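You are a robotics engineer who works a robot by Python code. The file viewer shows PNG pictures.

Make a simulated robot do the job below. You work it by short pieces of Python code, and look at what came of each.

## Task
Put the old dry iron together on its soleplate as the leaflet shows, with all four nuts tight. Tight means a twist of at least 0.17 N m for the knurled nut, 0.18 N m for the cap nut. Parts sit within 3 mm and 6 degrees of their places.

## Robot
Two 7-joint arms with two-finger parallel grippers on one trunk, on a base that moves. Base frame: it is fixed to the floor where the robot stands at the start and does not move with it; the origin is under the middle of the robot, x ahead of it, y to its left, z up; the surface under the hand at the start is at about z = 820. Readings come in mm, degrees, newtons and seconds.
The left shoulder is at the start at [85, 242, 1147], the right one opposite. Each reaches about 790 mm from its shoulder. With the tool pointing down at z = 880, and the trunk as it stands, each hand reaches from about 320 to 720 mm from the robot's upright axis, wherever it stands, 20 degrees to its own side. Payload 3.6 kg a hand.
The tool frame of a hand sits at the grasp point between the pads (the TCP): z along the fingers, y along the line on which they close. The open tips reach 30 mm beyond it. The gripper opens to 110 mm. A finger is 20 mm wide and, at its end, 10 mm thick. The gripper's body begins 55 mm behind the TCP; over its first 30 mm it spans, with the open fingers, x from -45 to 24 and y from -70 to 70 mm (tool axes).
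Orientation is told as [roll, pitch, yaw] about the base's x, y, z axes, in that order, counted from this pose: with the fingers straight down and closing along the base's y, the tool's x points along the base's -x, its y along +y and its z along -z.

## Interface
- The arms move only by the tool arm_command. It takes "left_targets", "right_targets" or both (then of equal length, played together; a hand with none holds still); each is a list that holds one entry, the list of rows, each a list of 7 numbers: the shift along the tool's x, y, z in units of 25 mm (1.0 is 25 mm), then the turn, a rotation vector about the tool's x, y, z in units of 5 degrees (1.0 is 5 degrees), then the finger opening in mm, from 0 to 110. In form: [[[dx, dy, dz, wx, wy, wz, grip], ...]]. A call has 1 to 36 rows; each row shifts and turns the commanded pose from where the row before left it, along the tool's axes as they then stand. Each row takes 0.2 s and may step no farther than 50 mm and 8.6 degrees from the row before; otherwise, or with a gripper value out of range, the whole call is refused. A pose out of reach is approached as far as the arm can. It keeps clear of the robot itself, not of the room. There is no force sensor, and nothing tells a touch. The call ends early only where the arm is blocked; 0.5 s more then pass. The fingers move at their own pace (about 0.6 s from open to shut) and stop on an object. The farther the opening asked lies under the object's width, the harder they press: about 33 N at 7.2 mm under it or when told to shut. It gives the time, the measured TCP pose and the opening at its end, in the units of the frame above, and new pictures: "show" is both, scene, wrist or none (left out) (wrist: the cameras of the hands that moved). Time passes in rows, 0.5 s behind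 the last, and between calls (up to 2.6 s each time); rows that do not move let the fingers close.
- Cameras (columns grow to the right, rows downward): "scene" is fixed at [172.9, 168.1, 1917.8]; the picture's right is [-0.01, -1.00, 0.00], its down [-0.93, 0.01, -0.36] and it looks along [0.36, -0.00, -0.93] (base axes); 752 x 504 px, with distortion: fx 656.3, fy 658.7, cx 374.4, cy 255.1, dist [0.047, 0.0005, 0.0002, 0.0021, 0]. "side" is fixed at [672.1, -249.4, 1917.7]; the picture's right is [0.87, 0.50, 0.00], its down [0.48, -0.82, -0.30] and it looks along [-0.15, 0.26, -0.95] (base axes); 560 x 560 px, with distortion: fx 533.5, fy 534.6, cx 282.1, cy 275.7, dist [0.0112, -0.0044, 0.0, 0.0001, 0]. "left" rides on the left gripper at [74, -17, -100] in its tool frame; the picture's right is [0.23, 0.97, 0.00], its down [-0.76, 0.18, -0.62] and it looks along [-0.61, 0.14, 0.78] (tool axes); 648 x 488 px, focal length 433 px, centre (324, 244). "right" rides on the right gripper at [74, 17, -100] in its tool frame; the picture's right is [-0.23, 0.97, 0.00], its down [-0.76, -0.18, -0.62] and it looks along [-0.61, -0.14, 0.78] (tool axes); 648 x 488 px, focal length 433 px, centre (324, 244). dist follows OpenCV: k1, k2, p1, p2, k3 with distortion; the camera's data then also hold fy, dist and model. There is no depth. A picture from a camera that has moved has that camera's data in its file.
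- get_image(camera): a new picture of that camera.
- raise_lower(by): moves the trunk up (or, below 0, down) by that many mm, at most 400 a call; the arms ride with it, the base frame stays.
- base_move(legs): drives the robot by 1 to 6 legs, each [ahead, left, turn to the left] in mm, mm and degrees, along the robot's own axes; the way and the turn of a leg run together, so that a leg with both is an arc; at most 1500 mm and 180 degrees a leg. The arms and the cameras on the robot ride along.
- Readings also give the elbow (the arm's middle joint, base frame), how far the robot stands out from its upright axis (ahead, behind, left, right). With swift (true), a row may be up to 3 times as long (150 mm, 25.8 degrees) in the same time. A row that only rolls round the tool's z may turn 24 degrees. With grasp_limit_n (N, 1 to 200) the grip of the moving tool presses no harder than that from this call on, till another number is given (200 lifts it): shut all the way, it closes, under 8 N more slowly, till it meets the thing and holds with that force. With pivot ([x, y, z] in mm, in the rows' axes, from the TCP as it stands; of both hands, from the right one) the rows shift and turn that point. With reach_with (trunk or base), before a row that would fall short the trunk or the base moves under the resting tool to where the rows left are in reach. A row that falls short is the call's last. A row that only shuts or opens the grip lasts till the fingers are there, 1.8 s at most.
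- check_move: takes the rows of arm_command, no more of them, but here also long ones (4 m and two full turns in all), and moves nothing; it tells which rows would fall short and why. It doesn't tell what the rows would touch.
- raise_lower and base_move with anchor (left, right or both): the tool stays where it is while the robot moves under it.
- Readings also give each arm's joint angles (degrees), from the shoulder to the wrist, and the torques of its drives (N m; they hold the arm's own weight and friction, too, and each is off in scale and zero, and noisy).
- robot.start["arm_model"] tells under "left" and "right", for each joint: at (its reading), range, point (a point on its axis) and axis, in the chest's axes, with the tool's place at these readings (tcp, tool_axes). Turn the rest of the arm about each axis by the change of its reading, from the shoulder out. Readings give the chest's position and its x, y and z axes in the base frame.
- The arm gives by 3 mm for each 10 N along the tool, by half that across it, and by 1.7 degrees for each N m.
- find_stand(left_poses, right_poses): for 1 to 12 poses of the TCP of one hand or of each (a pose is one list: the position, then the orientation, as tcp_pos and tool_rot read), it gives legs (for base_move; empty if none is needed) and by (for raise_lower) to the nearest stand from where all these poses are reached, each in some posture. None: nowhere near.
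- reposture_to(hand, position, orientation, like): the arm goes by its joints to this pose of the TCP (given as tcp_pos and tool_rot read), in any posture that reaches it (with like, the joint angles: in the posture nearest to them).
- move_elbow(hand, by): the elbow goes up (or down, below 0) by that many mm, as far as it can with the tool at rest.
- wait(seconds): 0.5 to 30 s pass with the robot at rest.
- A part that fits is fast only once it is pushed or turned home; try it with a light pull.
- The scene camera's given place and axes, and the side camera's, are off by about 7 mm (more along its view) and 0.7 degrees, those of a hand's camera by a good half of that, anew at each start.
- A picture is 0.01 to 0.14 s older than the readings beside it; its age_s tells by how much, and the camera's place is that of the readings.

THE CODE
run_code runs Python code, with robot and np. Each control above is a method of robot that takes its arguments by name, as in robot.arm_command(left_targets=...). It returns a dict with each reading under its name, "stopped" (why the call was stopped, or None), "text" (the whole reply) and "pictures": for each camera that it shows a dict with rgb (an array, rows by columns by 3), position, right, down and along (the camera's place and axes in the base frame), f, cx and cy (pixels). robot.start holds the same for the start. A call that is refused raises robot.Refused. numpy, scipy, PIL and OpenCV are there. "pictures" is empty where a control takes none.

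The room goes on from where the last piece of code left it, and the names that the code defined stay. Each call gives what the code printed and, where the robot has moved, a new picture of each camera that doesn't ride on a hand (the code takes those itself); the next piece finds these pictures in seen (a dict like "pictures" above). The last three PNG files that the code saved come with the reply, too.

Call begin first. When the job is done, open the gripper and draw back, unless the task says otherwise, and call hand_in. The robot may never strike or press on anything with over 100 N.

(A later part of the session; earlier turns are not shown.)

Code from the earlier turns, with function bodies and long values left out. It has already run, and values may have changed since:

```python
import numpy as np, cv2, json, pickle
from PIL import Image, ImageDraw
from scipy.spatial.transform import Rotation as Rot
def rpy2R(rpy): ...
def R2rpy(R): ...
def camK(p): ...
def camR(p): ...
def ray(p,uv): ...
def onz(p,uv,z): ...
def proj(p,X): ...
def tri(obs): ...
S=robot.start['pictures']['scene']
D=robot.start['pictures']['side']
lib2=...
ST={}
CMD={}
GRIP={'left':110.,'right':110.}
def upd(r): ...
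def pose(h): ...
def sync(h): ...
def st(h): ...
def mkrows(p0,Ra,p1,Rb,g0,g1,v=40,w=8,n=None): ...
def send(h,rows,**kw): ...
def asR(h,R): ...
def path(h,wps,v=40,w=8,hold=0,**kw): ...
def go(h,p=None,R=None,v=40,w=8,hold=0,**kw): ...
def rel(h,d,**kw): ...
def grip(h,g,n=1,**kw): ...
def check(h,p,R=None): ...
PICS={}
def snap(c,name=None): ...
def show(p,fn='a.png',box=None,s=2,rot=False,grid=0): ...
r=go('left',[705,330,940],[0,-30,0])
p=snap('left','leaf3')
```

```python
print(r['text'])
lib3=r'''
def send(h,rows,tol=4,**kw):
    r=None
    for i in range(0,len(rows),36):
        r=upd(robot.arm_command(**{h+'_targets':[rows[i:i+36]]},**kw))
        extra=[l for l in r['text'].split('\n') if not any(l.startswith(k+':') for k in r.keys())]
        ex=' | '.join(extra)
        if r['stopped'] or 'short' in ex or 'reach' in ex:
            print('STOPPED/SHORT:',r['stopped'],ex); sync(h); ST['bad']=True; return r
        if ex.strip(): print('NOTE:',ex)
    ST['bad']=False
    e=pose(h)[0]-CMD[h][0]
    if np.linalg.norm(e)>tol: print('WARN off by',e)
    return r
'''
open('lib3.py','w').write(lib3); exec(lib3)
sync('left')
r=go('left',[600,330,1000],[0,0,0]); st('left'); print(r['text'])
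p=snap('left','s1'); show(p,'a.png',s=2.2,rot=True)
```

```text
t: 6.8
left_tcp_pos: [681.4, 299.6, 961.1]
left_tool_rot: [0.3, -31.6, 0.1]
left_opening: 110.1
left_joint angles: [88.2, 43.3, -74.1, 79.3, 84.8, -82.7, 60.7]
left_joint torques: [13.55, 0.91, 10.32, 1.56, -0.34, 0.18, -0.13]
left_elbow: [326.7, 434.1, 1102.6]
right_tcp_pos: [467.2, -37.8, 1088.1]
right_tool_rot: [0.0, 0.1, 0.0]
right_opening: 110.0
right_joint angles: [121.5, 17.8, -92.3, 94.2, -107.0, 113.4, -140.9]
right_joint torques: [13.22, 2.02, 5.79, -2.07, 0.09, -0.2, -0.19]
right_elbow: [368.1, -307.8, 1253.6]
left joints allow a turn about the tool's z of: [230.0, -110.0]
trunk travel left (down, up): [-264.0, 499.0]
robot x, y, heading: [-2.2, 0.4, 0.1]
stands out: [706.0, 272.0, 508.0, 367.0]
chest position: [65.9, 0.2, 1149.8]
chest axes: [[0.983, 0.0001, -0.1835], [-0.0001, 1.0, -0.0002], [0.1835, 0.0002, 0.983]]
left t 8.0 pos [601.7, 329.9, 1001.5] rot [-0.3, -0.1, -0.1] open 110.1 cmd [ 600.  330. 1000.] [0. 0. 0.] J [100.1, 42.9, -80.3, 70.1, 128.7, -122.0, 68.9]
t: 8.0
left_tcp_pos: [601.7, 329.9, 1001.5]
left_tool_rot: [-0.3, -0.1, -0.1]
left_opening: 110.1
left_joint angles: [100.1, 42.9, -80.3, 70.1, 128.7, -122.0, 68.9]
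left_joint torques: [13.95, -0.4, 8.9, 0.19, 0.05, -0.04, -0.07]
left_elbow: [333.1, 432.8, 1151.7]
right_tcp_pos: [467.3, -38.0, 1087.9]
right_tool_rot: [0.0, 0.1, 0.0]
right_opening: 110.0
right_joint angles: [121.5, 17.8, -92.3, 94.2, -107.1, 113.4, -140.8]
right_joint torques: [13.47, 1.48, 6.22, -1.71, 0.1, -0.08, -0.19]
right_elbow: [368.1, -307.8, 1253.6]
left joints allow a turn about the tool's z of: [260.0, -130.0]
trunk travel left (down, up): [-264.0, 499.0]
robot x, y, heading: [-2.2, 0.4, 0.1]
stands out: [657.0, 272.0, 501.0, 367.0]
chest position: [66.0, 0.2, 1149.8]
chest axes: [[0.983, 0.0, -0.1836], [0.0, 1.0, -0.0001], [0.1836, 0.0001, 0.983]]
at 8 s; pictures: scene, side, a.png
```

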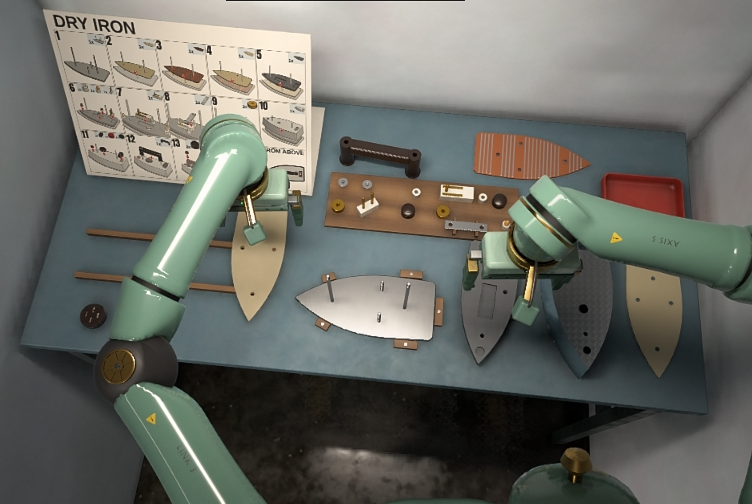

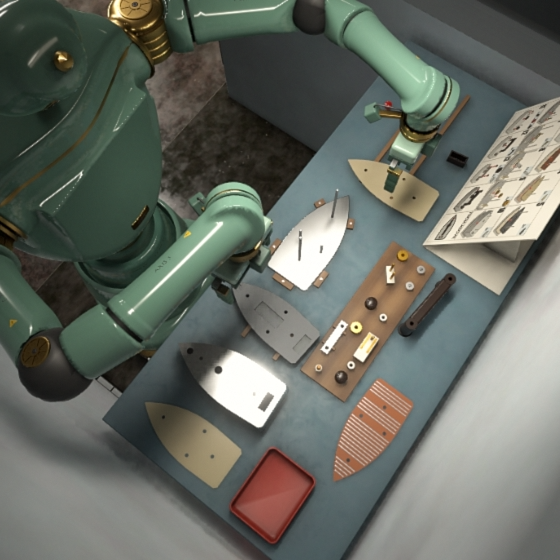

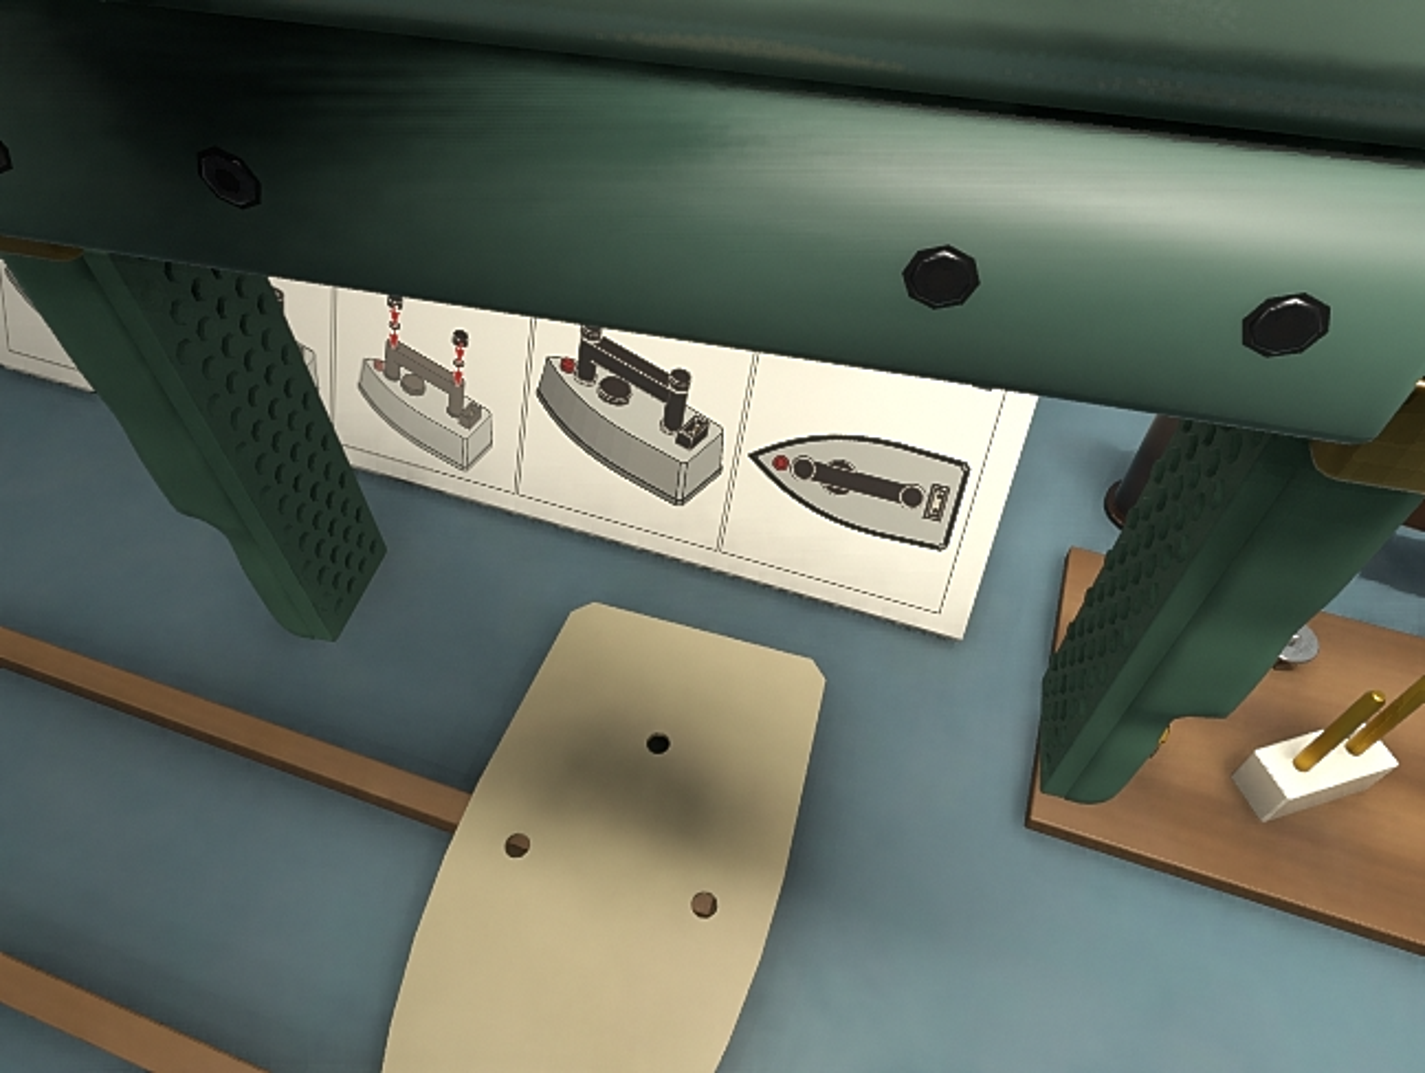

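```python
r=go('left',[560,390,930],[0,0,0]); st('left')
p=snap('left','s2'); show(p,'a.png',s=2,rot=True)
r=go('left',[500,200,1000],[0,0,0]); st('left')
p=snap('left','s3'); show(p,'b.png',s=2,rot=True)
r=go('left',[660,150,960],[0,-10,0]); st('left')
p=snap('left','s4'); show(p,'c.png',s=2,rot=True)
```

```text
left t 9.0 pos [560.9, 391.1, 930.8] rot [-0.3, 0.0, -0.1] open 110.1 cmd [560. 390. 930.] [0. 0. 0.] J [89.9, 54.8, -78.0, 79.4, 120.3, -112.3, 60.4]
left t 10.7 pos [500.5, 199.4, 1001.0] rot [-0.1, 0.0, 0.0] open 110.1 cmd [ 500.  200. 1000.] [0. 0. 0.] J [104.2, 43.2, -86.3, 103.0, 133.3, -117.1, 99.4]
left t 12.2 pos [662.3, 149.5, 960.6] rot [-0.2, -9.4, -0.1] open 110.1 cmd [660. 150. 960.] [  0. -10.   0.] J [96.2, 18.2, -80.1, 58.7, 109.8, -106.2, 73.1]
at 12 s; pictures: scene, side, a.png, b.png, c.png
```

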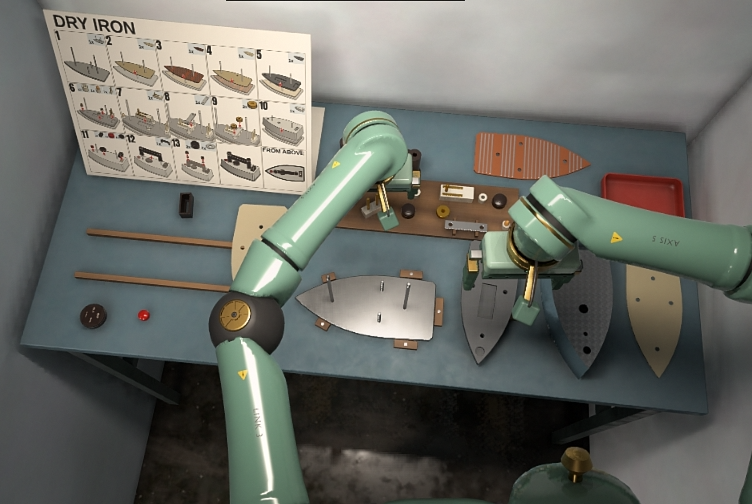

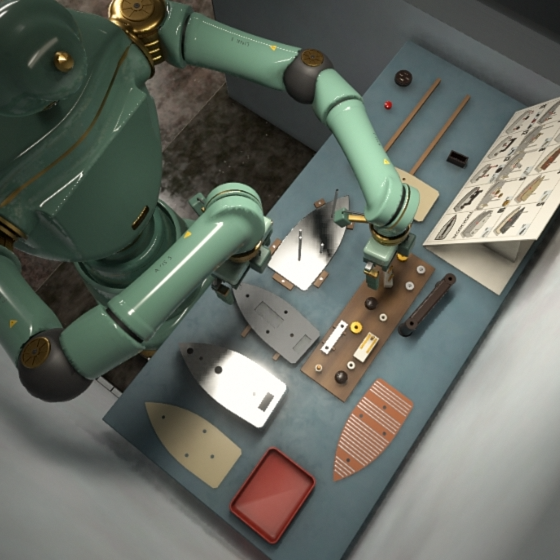

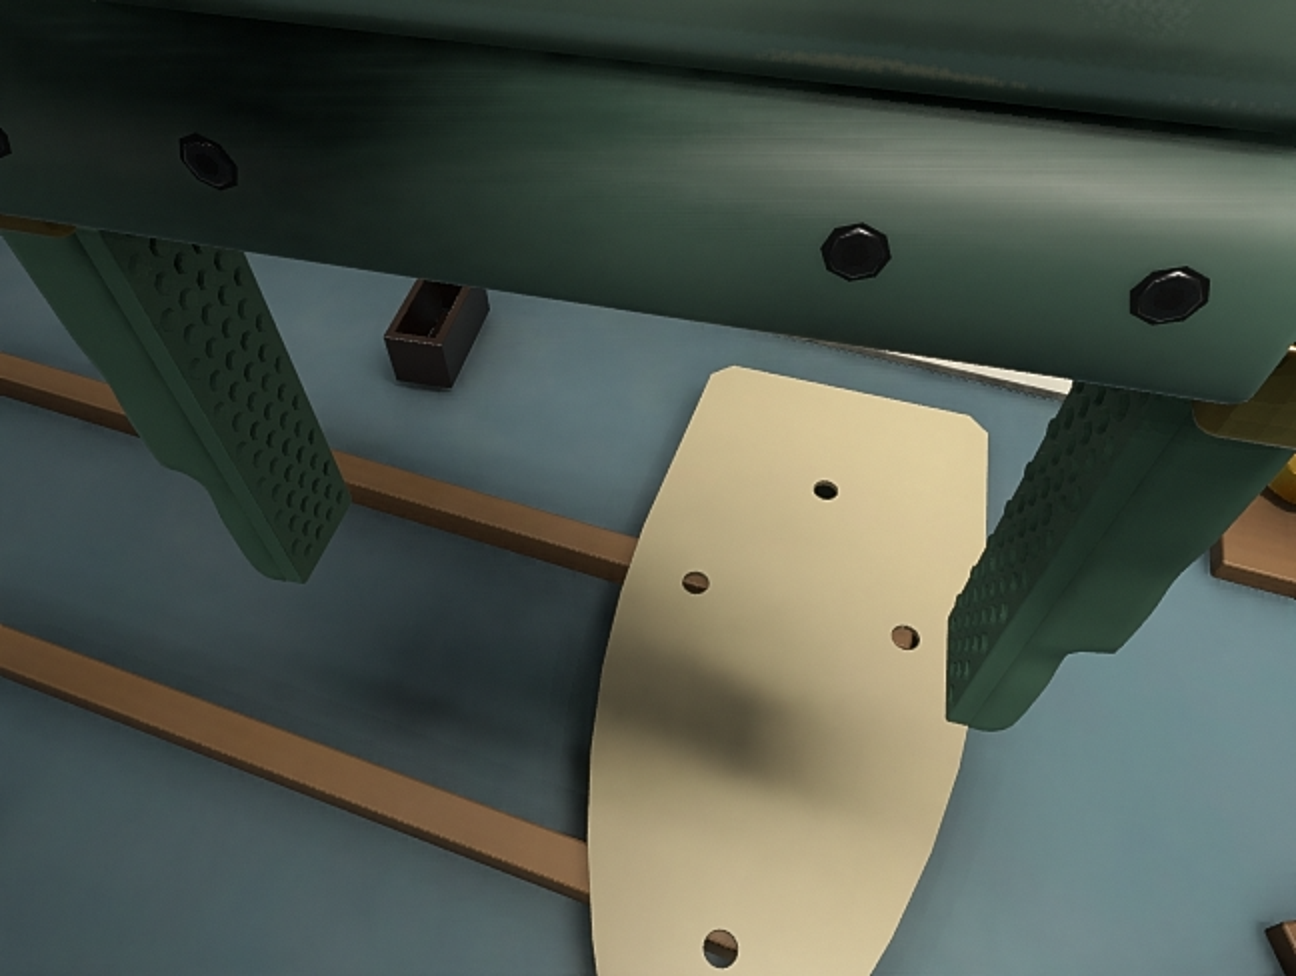

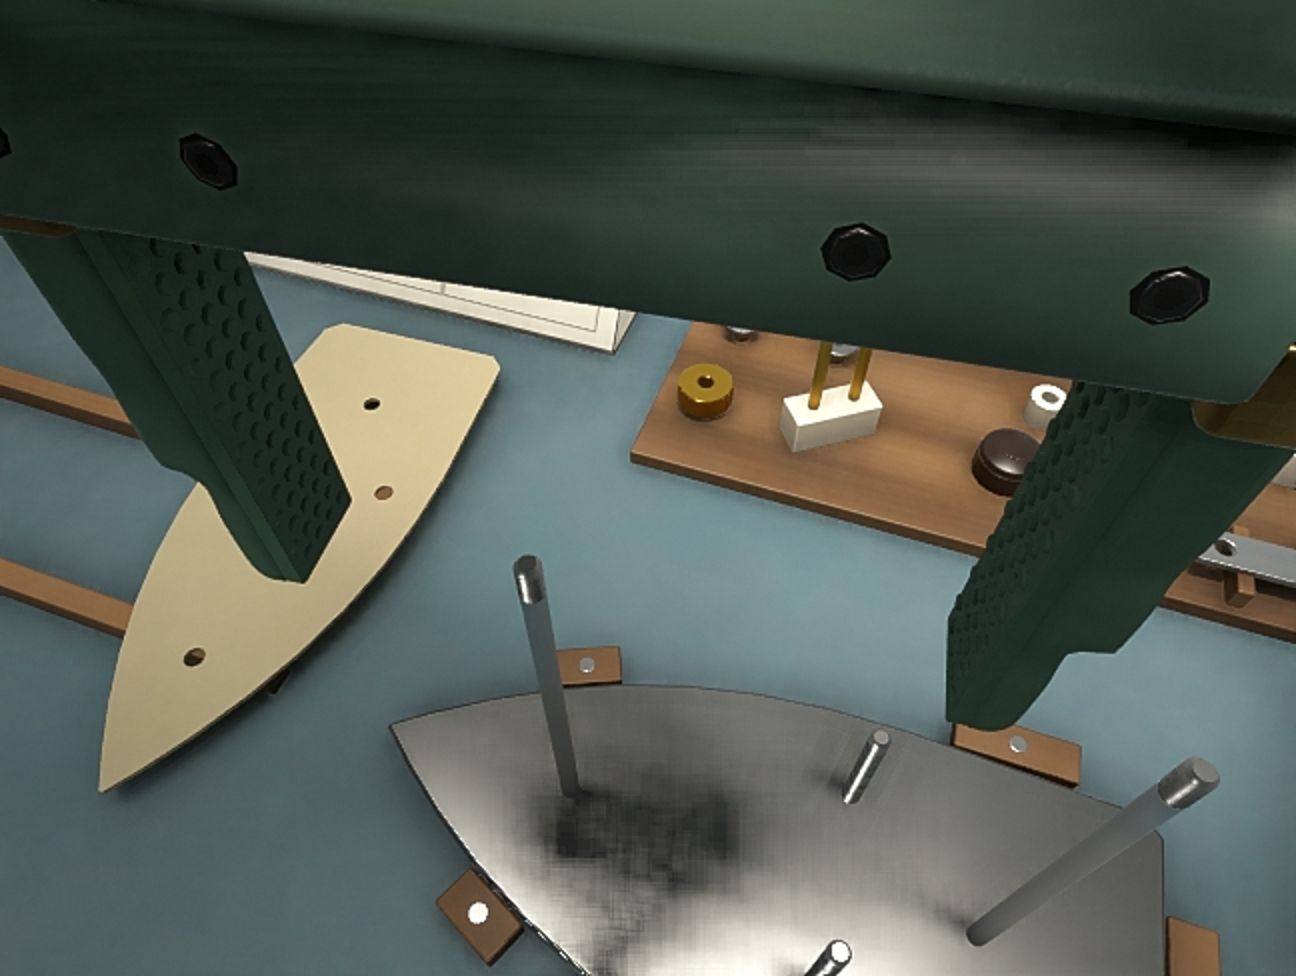

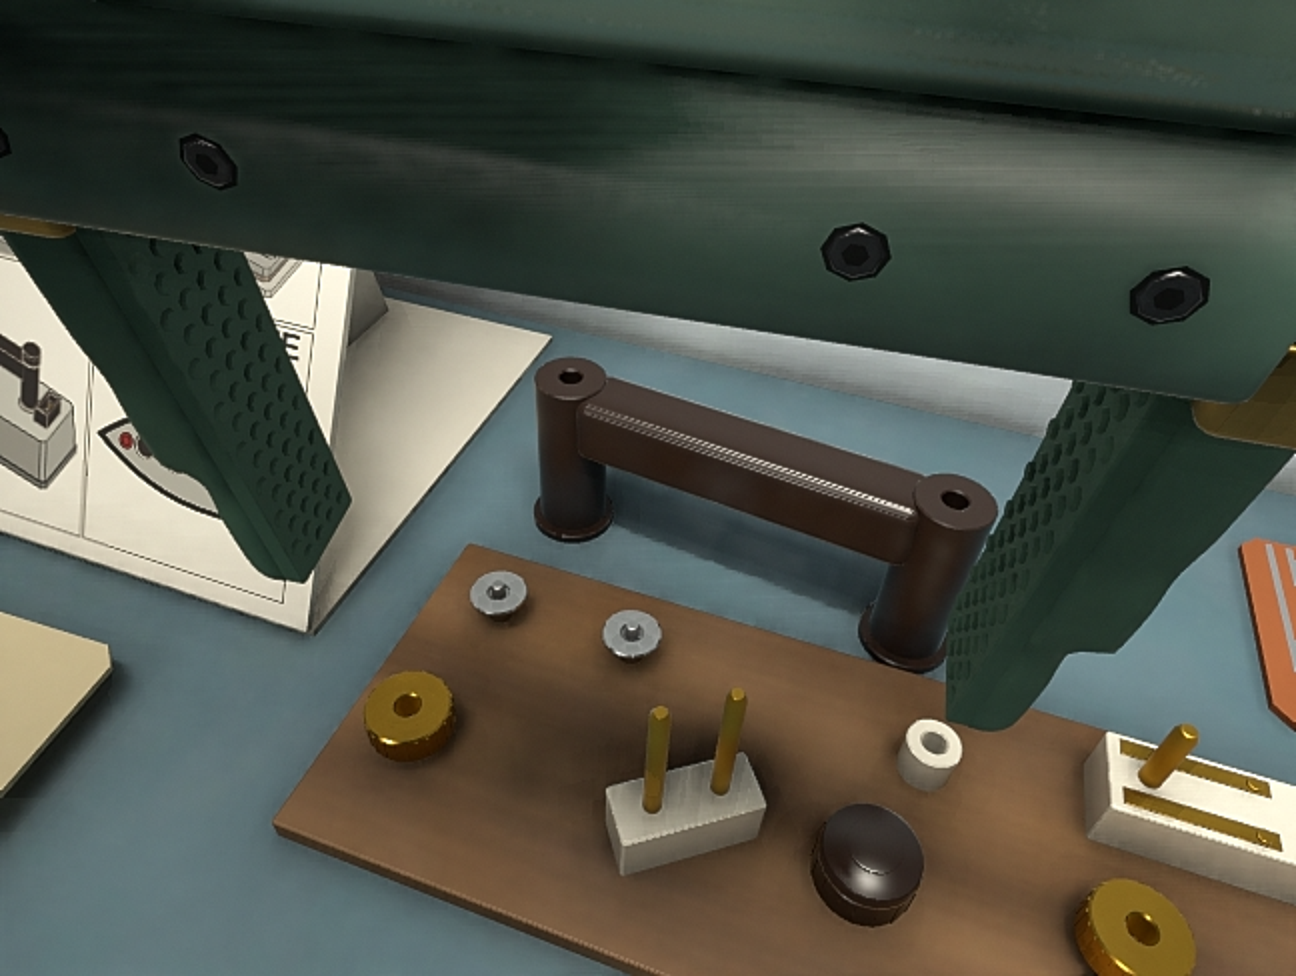

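```python
r=go('left',[520,400,1000],[0,0,0]); st('left')
sync('right')
r=go('right',[660,0,960],[0,-10,0]); st('right')
p=snap('right','r1'); show(p,'a.png',s=2,rot=True)
r=go('right',[680,-140,980],[0,-20,0]); st('right')
p=snap('right','r2'); show(p,'b.png',s=2,rot=True)
r=go('right',[480,-80,1000],[0,0,0]); st('right')
p=snap('right','r3'); show(p,'c.png',s=2,rot=True)
```

```text
left t 15.0 pos [520.3, 401.2, 1002.1] rot [-0.4, 0.4, -0.2] open 110.1 cmd [ 520.  400. 1000.] [0. 0. 0.] J [99.2, 62.6, -79.9, 89.8, 132.5, -122.9, 69.5]
right t 17.3 pos [657.5, 2.5, 960.4] rot [-0.2, -9.8, 0.0] open 110.0 cmd [660.   0. 960.] [  0. -10.   0.] J [104.3, -8.9, -102.0, 32.9, -112.5, 94.7, -166.6]
right t 18.6 pos [678.9, -138.8, 980.5] rot [0.1, -20.2, 0.1] open 110.0 cmd [ 680. -140.  980.] [  0. -20.   0.] J [106.4, 19.7, -99.8, 64.8, -120.5, 84.5, -157.3]
right t 20.3 pos [477.6, -78.1, 1000.4] rot [0.0, -0.2, 0.0] open 110.0 cmd [ 480.  -80. 1000.] [0. 0. 0.] J [113.0, 25.0, -98.5, 100.7, -111.3, 102.4, -137.5]
at 20 s; pictures: scene, side, a.png, b.png, c.png
```

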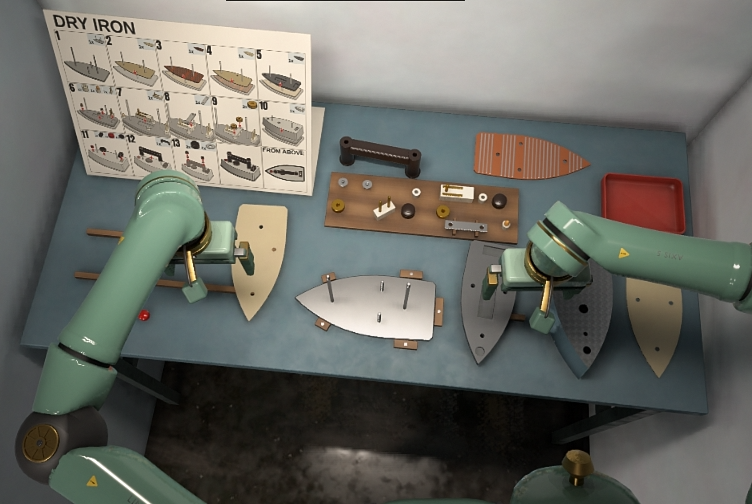

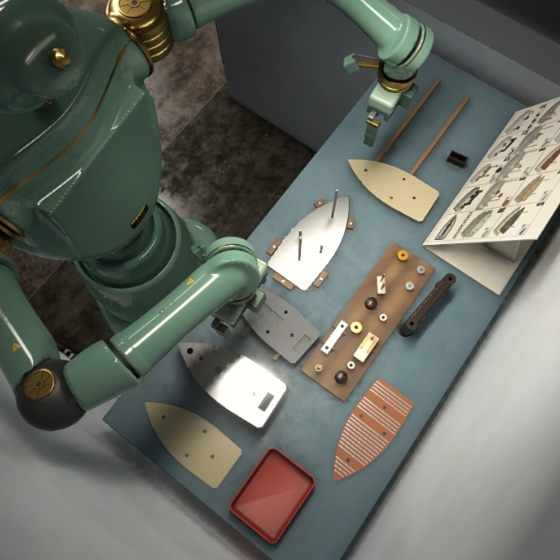

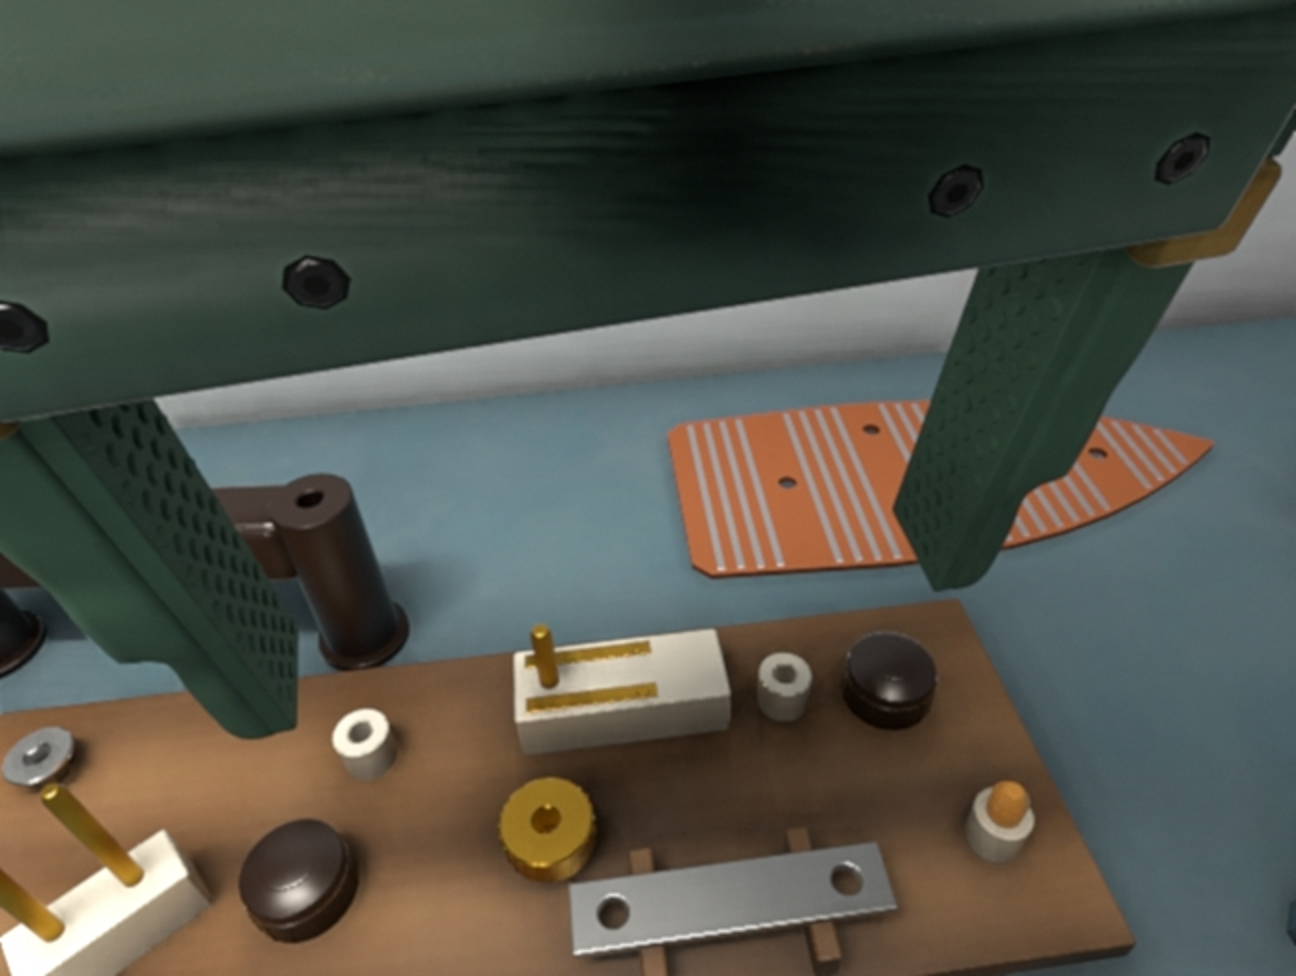

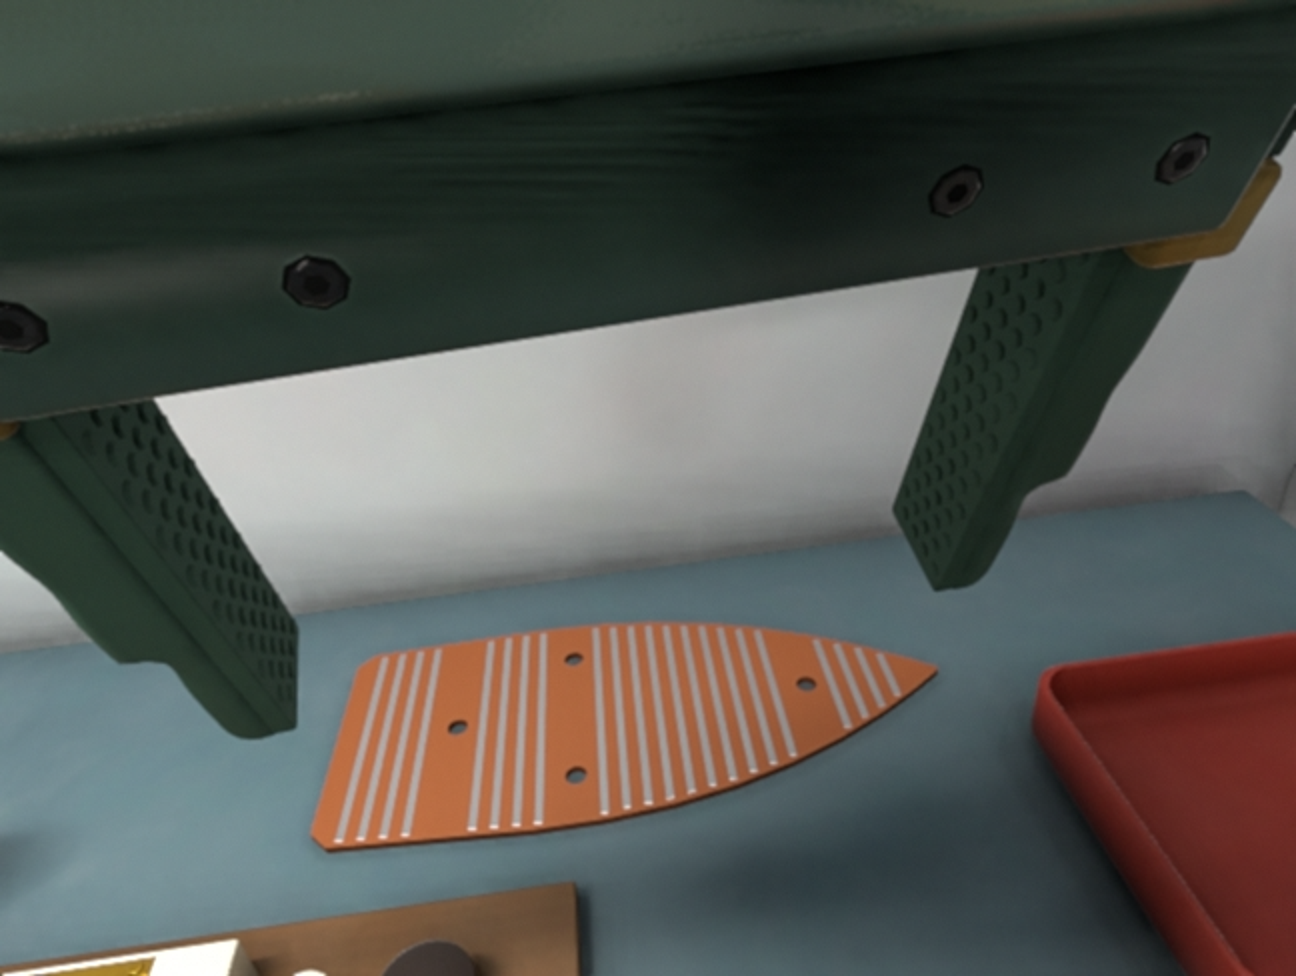

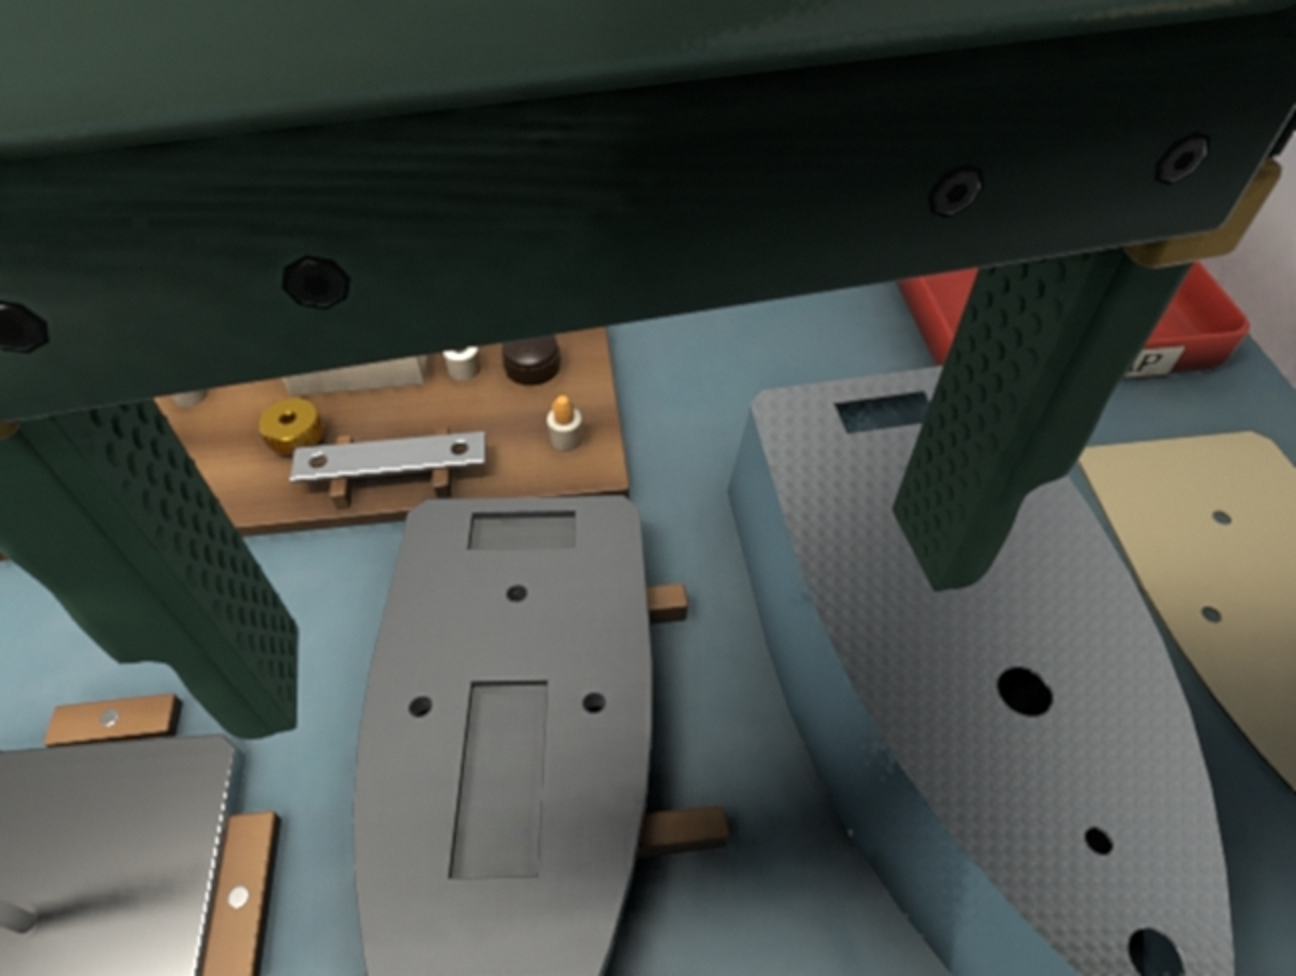

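```python
r=go('right',[480,-200,1020],[0,0,0]); st('right')
p=snap('right','r4'); show(p,'a.png',s=2,rot=True)
r=go('right',[470,-320,980],[0,0,0]); st('right')
p=snap('right','r5'); show(p,'b.png',s=2,rot=True)
r=go('left',[480,600,930],[0,0,0]); st('left')
p=snap('left','s5'); show(p,'c.png',s=2,rot=True)
```

```text
STOPPED/SHORT: stopped in row 3 (right hand): the arm was blocked; the commanded pose is now the measured one 
right t 21.2 pos [475.0, -113.4, 1004.8] rot [0.1, 0.2, 0.7] open 110.0 cmd [ 475.  -113.4 1004.8] [0.1 0.2 0.7] J [114.8, 31.8, -98.7, 104.8, -110.7, 103.5, -141.5]
STOPPED/SHORT: stopped in row 2 (right hand): the arm was blocked; the commanded pose is now the measured one 
right t 22.8 pos [476.0, -105.3, 1005.3] rot [0.2, 0.2, 0.7] open 110.0 cmd [ 476.  -105.3 1005.3] [0.2 0.2 0.7] J [114.6, 29.8, -98.4, 103.7, -110.6, 103.5, -140.4]
left t 24.9 pos [480.9, 598.3, 929.2] rot [-0.4, 0.4, -0.1] open 110.1 cmd [480. 600. 930.] [0. 0. 0.] J [85.2, 73.0, -73.3, 66.0, 121.0, -110.1, 27.7]
at 25 s; pictures: scene, side, a.png, b.png, c.png
```

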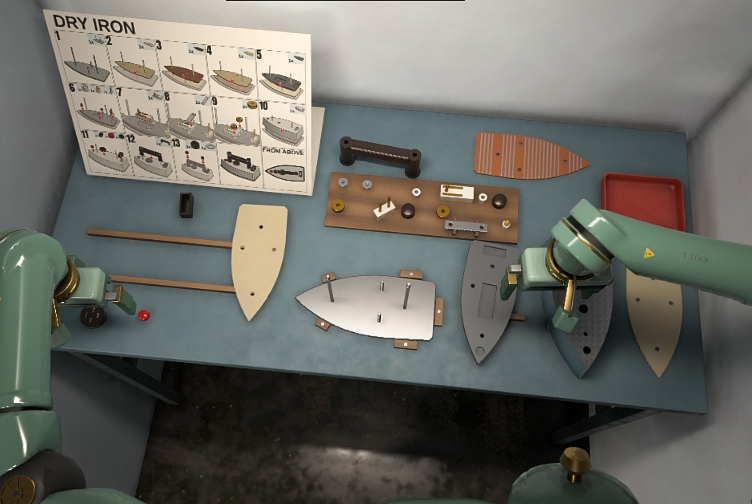

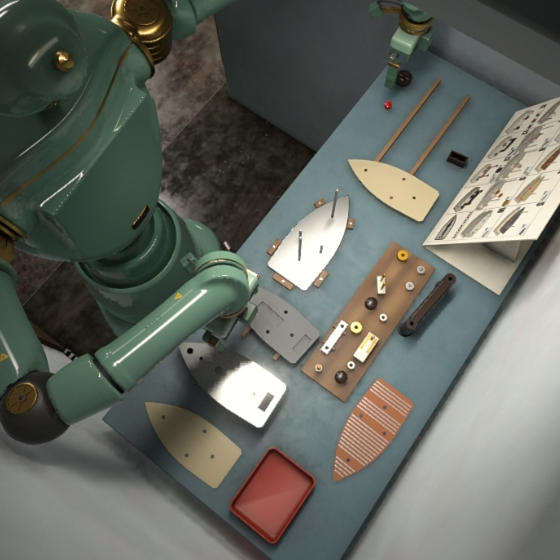

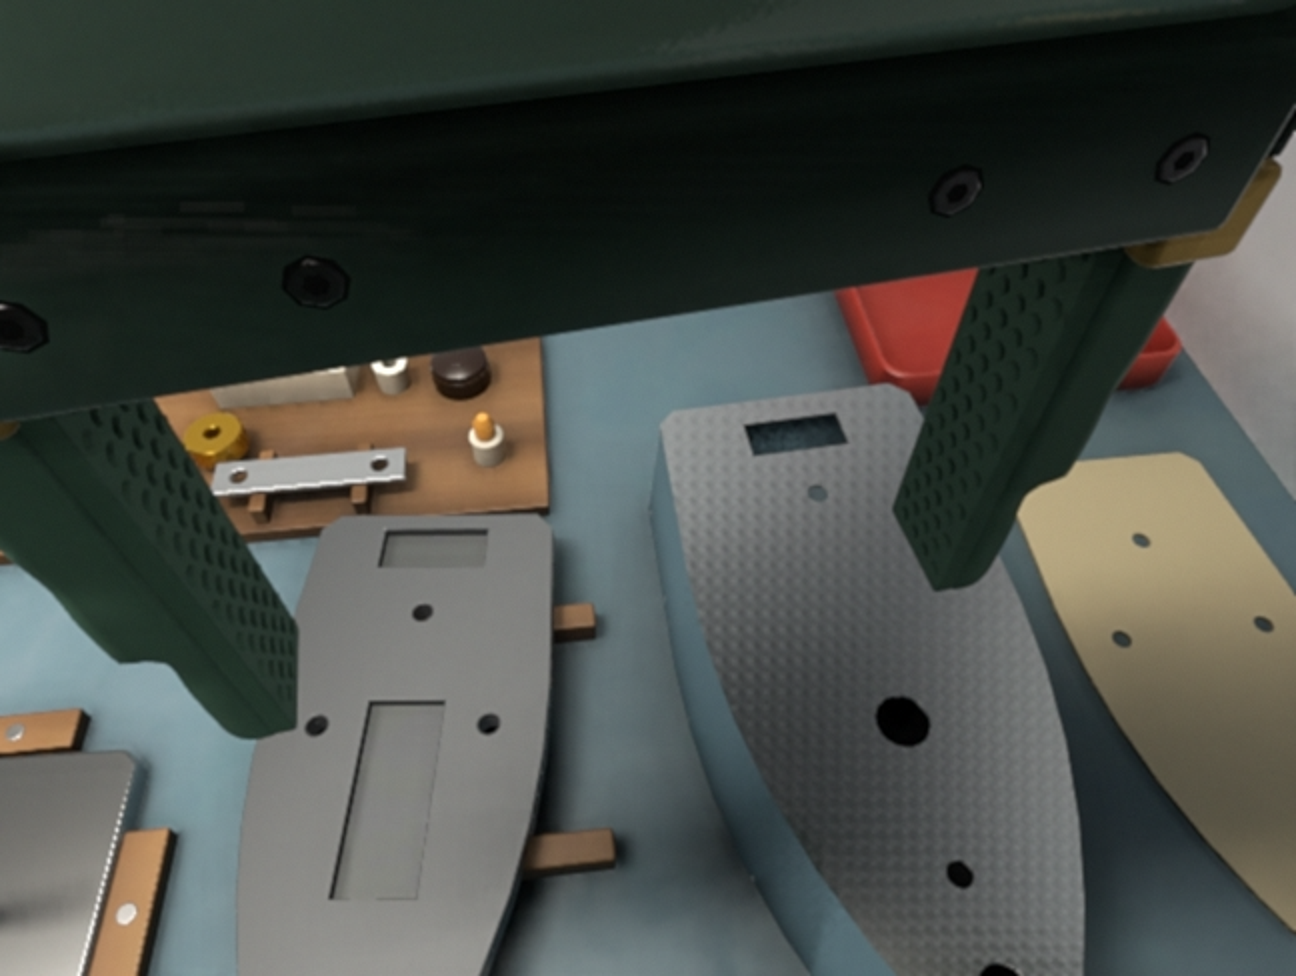

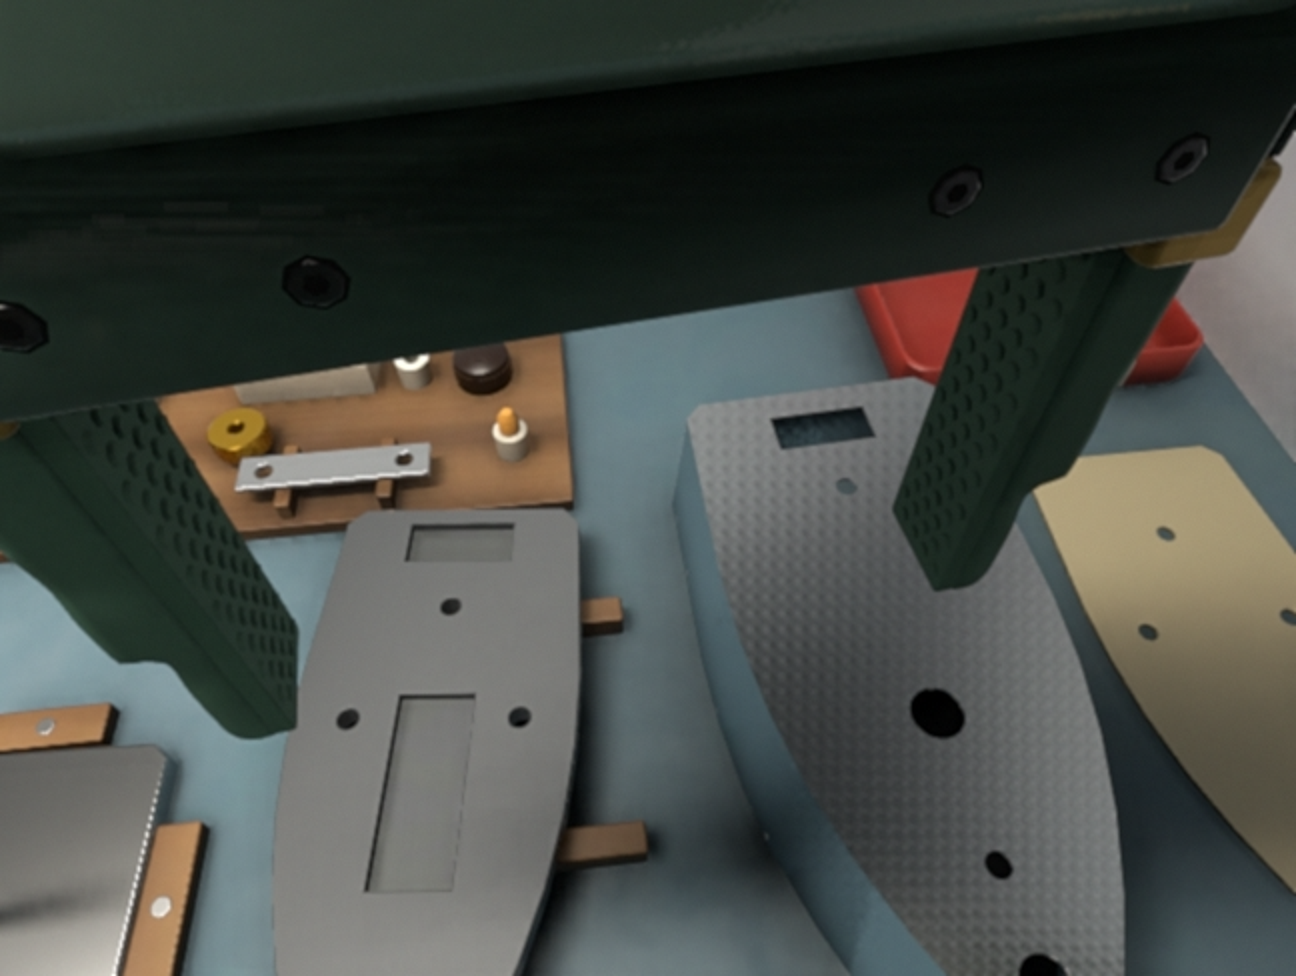

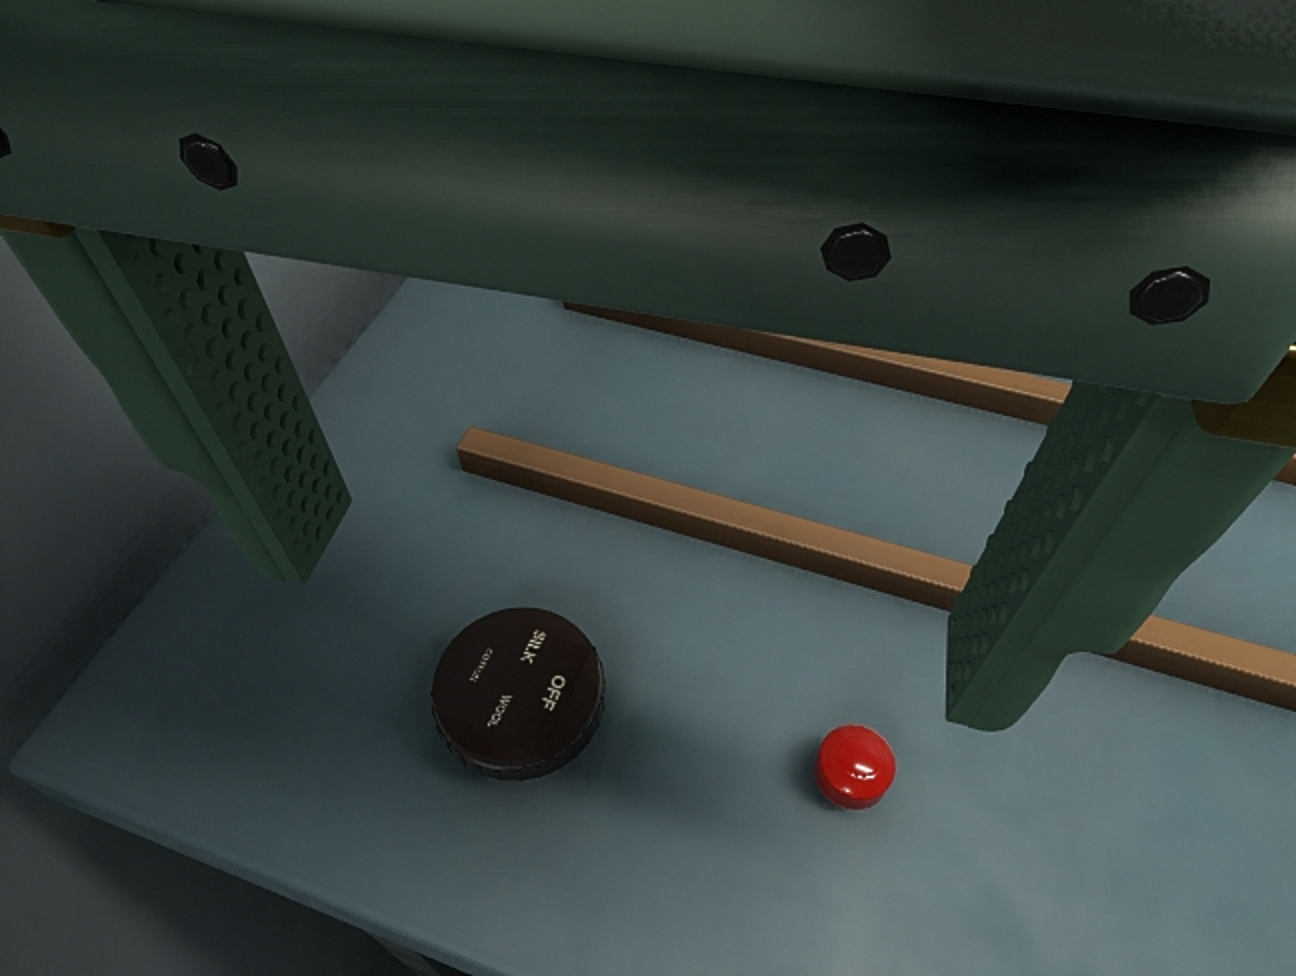

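```python
print(ST['right_elbow'],ST['left_elbow'],ST['stands out'],ST['right_joint torques'])
show(seen['side'],'a.png',s=2.2,grid=50)
show(seen['scene'],'b.png',s=2,grid=50)
# table height from hand cams (mica holes; coordinates from rotated, scaled pictures)
def unrot(u,v,s=2): return (647.5-(u/s)+0.0, 487.5-(v/s)+0.0)
print(tri([(PICS['s1'],unrot(658,743,2.2)),(PICS['s2'],unrot(826,490)),(PICS['s3'],unrot(372,404))]))
print(tri([(PICS['s1'],unrot(962,638,2.2)),(PICS['s4'],unrot(310,632)),(PICS['s3'],unrot(615,351))]))
print(tri([(PICS['r1'],unrot(787,482)),(PICS['r2'],unrot(457,727))]))
```

```text
[363.6, -371.5, 1210.1] [203.1, 531.6, 1121.9] [539.0, 272.0, 668.0, 435.0] [13.21, 0.29, 6.34, -1.12, 0.0, -0.14, -0.21]
(array([655.34, 357.03, 832.01]), [array([-0.9, -0.5]), array([0.8, 0.3]), array([0.1, 0.2])])
(array([721.12, 266.78, 822.73]), [array([-0.7, -1. ]), array([-1.5,  1. ]), array([1.3, 0.1])])
(array([804.18, -82.66, 821.76]), [array([0. , 0.1]), array([-0. , -0.1])])
at 25 s; pictures: a.png, b.png
```

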